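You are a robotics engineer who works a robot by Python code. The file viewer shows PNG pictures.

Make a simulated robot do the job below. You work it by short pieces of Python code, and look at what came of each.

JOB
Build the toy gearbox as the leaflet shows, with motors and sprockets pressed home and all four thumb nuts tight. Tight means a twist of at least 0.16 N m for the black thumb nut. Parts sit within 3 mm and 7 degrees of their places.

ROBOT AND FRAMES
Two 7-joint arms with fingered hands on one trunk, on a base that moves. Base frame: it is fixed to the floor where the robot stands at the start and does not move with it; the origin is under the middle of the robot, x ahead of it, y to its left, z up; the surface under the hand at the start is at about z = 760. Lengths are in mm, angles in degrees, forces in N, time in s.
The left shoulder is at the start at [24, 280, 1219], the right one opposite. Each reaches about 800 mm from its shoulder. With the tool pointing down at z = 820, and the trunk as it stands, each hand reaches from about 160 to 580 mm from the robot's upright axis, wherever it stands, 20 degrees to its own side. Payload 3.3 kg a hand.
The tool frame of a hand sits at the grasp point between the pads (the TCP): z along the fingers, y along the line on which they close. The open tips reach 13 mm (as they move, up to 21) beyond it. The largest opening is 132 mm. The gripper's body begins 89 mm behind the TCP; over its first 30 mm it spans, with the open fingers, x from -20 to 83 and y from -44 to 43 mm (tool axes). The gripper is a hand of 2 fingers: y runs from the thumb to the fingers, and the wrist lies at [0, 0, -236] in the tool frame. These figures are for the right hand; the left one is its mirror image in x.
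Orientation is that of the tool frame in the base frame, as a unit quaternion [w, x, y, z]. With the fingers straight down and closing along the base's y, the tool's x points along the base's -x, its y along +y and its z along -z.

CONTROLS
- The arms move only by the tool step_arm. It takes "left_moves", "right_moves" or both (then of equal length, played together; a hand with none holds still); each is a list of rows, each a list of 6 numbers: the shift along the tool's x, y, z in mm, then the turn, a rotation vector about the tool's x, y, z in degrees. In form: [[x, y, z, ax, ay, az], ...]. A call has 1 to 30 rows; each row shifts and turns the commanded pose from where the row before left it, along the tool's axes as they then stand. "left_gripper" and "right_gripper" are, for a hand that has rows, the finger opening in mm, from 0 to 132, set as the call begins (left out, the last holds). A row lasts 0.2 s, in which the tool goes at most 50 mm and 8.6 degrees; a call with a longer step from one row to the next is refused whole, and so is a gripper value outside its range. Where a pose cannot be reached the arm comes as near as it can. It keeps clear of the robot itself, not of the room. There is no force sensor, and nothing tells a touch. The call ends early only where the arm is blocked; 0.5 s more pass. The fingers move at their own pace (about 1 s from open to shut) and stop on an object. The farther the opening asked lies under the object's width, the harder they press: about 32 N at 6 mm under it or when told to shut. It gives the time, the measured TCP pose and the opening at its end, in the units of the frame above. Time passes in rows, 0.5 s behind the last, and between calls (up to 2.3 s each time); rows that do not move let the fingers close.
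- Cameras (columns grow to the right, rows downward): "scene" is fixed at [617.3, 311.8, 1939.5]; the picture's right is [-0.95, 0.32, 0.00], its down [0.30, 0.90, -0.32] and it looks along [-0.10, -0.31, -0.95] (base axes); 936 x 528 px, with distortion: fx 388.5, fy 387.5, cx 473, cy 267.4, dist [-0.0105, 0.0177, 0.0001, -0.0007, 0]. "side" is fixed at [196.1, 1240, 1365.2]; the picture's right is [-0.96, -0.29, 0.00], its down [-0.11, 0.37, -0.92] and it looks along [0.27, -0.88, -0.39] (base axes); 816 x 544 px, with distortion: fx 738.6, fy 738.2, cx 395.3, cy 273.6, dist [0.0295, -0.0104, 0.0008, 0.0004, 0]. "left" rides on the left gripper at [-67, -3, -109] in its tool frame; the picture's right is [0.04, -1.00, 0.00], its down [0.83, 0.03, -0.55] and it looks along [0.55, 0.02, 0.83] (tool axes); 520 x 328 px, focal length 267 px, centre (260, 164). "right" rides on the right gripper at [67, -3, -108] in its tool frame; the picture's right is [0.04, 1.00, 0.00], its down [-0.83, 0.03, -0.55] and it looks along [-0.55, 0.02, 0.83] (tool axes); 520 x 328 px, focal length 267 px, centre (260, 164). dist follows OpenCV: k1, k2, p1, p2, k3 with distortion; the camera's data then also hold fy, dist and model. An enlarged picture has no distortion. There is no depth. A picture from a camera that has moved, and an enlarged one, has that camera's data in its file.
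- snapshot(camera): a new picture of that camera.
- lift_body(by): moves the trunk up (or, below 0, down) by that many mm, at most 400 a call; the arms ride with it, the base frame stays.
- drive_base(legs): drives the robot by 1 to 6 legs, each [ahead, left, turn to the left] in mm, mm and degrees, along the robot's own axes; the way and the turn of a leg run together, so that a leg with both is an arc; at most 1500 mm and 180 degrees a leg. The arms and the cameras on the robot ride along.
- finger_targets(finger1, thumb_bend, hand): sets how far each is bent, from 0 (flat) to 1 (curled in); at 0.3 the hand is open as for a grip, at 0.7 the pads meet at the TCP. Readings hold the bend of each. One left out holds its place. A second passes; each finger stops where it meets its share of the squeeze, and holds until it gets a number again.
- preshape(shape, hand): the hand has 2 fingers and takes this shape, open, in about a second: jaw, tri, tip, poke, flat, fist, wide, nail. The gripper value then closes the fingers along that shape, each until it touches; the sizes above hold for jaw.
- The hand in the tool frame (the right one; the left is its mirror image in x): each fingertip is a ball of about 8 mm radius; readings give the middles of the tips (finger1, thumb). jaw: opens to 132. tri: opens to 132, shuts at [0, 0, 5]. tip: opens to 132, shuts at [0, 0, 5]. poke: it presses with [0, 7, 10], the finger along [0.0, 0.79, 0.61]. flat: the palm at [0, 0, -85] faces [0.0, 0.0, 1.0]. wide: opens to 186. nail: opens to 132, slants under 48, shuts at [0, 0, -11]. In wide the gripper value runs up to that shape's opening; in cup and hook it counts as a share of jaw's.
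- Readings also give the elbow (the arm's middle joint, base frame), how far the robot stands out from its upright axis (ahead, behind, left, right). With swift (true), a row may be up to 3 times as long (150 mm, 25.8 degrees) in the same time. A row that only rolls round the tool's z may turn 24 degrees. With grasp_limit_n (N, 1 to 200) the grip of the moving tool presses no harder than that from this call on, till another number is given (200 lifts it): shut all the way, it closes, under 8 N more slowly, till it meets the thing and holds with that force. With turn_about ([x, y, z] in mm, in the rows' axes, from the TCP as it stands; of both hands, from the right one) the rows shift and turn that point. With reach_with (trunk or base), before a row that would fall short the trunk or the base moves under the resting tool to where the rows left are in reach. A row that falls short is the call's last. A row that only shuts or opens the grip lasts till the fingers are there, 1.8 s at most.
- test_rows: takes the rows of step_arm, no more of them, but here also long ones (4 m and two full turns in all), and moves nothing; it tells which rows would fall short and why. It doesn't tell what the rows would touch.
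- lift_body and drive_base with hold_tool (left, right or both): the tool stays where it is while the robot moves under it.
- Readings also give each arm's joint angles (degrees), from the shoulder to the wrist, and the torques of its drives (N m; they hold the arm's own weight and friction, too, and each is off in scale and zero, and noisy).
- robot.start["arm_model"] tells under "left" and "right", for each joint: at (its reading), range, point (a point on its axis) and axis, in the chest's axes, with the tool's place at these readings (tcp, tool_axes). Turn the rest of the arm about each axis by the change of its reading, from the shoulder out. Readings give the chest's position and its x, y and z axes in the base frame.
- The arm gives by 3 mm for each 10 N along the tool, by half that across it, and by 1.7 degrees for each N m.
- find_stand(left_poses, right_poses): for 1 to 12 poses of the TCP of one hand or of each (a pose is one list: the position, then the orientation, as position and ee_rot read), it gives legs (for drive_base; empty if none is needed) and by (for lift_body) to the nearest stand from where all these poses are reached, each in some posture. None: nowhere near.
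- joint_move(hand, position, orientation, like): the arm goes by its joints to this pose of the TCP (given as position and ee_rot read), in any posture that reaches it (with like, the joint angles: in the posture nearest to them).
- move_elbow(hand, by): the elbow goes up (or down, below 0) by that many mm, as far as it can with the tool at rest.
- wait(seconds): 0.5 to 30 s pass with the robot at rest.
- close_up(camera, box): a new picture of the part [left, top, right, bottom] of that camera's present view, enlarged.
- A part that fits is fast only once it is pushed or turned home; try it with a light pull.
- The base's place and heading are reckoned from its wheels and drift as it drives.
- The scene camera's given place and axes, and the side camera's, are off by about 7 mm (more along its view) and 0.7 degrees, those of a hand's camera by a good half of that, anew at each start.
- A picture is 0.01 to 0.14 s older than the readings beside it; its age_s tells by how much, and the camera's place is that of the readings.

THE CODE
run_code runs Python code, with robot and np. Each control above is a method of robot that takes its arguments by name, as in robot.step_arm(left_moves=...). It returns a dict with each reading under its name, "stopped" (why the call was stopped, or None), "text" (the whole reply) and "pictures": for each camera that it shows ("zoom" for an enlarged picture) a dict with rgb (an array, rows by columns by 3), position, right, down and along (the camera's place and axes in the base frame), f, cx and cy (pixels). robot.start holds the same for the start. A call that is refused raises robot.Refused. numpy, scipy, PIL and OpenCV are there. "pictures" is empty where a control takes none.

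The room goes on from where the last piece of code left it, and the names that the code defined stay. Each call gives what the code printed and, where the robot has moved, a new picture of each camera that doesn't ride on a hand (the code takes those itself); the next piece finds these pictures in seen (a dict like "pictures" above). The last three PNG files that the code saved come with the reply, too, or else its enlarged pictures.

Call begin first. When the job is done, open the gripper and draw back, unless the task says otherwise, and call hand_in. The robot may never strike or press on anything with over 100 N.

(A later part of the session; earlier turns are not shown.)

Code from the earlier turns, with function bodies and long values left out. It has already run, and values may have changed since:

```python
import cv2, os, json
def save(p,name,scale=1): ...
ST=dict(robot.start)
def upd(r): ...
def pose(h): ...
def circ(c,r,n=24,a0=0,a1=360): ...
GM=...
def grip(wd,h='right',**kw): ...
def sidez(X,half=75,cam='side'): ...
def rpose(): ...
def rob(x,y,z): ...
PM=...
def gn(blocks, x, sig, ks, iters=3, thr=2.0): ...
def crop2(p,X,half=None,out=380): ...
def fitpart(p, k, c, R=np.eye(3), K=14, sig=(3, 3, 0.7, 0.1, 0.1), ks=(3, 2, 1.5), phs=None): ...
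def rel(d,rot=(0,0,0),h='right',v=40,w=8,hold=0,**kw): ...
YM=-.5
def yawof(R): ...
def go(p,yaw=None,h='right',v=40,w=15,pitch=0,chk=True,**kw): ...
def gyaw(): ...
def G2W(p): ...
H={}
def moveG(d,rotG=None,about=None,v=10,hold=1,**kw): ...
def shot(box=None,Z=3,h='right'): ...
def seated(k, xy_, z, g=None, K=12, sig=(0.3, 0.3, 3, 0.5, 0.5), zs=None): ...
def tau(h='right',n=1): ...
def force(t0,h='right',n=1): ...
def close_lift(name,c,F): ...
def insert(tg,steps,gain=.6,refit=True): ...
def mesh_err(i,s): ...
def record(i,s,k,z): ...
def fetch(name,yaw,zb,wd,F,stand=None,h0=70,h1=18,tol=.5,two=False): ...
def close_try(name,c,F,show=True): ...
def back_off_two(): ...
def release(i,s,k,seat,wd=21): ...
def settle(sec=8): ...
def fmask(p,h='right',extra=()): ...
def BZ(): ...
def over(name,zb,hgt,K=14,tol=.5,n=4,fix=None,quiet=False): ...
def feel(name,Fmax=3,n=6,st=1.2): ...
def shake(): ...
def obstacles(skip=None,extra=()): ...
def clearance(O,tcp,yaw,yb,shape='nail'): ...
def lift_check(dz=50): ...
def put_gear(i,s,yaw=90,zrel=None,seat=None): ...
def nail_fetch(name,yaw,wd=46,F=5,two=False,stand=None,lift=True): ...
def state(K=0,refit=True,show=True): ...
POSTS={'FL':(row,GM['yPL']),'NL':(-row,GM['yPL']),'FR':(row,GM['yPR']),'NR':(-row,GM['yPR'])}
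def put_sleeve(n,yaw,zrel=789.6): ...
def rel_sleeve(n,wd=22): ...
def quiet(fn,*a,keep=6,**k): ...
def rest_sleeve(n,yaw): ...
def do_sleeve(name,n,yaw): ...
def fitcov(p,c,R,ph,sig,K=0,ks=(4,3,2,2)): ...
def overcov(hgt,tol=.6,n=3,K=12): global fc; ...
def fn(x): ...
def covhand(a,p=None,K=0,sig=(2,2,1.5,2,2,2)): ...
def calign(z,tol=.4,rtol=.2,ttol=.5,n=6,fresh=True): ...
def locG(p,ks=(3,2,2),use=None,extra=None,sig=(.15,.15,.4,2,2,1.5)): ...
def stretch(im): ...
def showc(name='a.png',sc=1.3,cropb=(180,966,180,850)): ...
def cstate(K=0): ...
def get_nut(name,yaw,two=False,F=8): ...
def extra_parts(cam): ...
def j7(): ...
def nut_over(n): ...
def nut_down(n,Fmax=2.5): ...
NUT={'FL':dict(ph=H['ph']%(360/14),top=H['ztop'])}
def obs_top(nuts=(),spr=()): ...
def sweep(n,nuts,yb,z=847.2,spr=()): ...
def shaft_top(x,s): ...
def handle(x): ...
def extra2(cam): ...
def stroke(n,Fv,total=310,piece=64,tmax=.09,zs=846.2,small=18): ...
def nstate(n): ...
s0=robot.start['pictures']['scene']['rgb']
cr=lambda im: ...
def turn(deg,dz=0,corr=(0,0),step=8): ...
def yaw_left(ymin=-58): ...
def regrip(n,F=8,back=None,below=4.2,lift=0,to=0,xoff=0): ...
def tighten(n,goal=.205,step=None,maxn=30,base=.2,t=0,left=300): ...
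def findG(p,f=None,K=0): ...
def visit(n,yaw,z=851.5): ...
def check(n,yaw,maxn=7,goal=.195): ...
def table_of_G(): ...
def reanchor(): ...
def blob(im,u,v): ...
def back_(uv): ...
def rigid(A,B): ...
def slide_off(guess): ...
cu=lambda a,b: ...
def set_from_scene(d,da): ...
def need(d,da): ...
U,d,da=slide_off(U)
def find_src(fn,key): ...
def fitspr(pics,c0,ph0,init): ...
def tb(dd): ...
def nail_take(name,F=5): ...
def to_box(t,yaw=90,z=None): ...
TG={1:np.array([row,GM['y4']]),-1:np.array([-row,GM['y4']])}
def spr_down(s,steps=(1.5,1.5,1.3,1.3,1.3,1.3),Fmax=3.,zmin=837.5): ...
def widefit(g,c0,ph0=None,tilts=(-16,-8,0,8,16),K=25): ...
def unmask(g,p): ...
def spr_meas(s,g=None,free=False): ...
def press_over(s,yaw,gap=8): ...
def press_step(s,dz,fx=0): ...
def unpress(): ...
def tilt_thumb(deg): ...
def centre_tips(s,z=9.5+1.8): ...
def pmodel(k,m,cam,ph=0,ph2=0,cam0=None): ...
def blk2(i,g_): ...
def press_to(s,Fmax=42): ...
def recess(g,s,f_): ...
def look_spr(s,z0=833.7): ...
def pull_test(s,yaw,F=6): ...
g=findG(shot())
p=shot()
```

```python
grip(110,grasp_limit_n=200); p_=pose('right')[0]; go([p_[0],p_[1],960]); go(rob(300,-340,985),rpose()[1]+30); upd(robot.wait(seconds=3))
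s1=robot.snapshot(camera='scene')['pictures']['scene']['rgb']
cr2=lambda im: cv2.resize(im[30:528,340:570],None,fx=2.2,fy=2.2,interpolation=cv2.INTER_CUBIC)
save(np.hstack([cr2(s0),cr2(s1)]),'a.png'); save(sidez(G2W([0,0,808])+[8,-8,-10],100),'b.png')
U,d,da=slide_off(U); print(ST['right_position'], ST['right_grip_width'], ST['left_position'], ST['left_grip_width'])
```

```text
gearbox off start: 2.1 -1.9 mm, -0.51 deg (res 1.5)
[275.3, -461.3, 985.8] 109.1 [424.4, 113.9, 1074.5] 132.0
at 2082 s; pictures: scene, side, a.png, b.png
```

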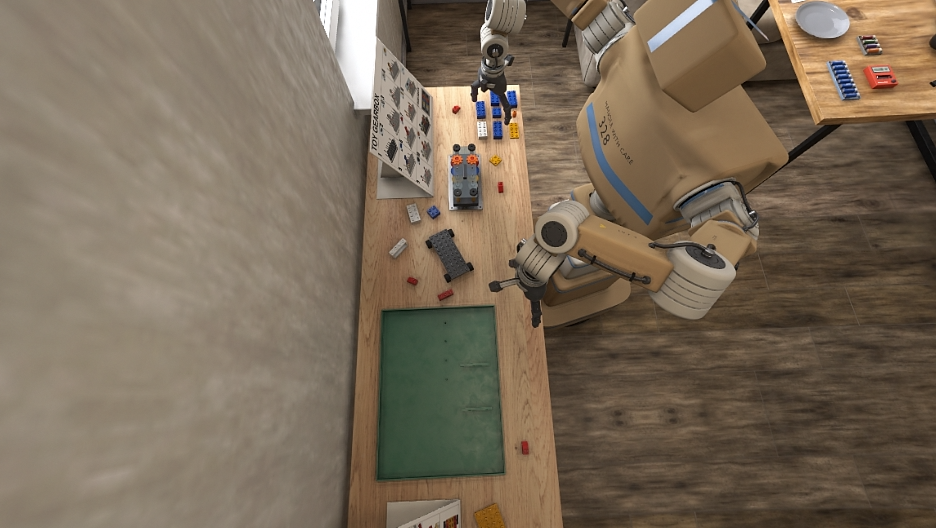

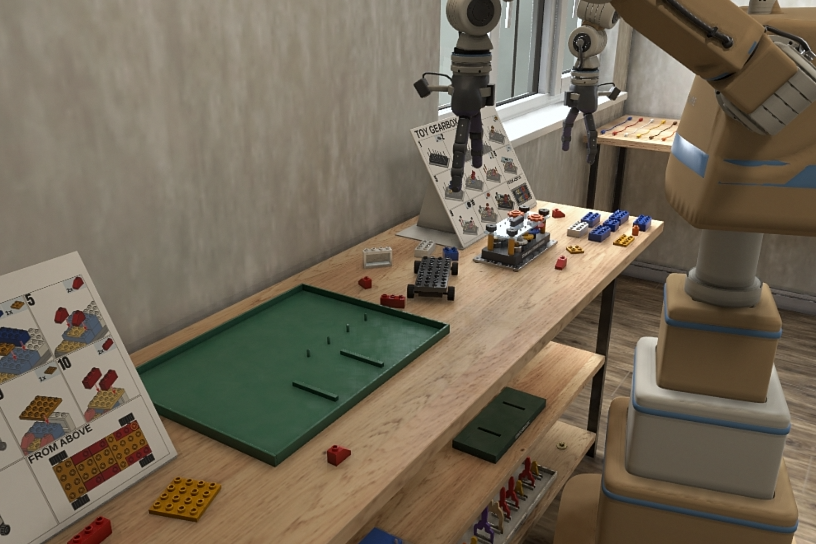

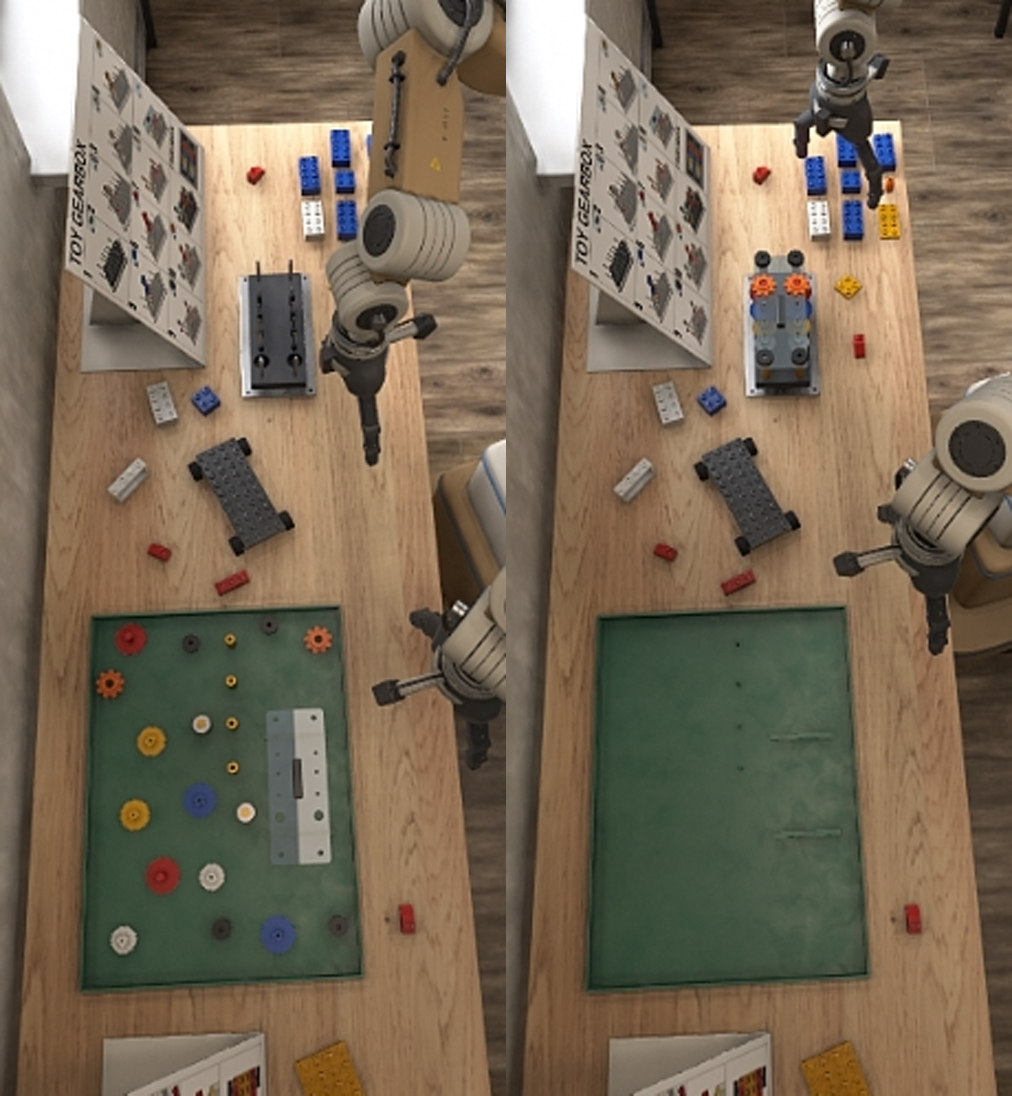

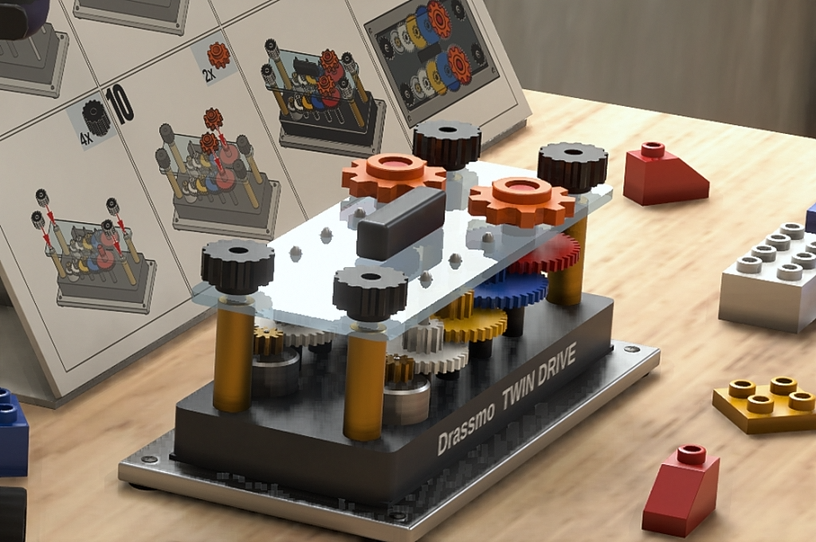

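Request:
hand_in()

```text
Handed in.
```

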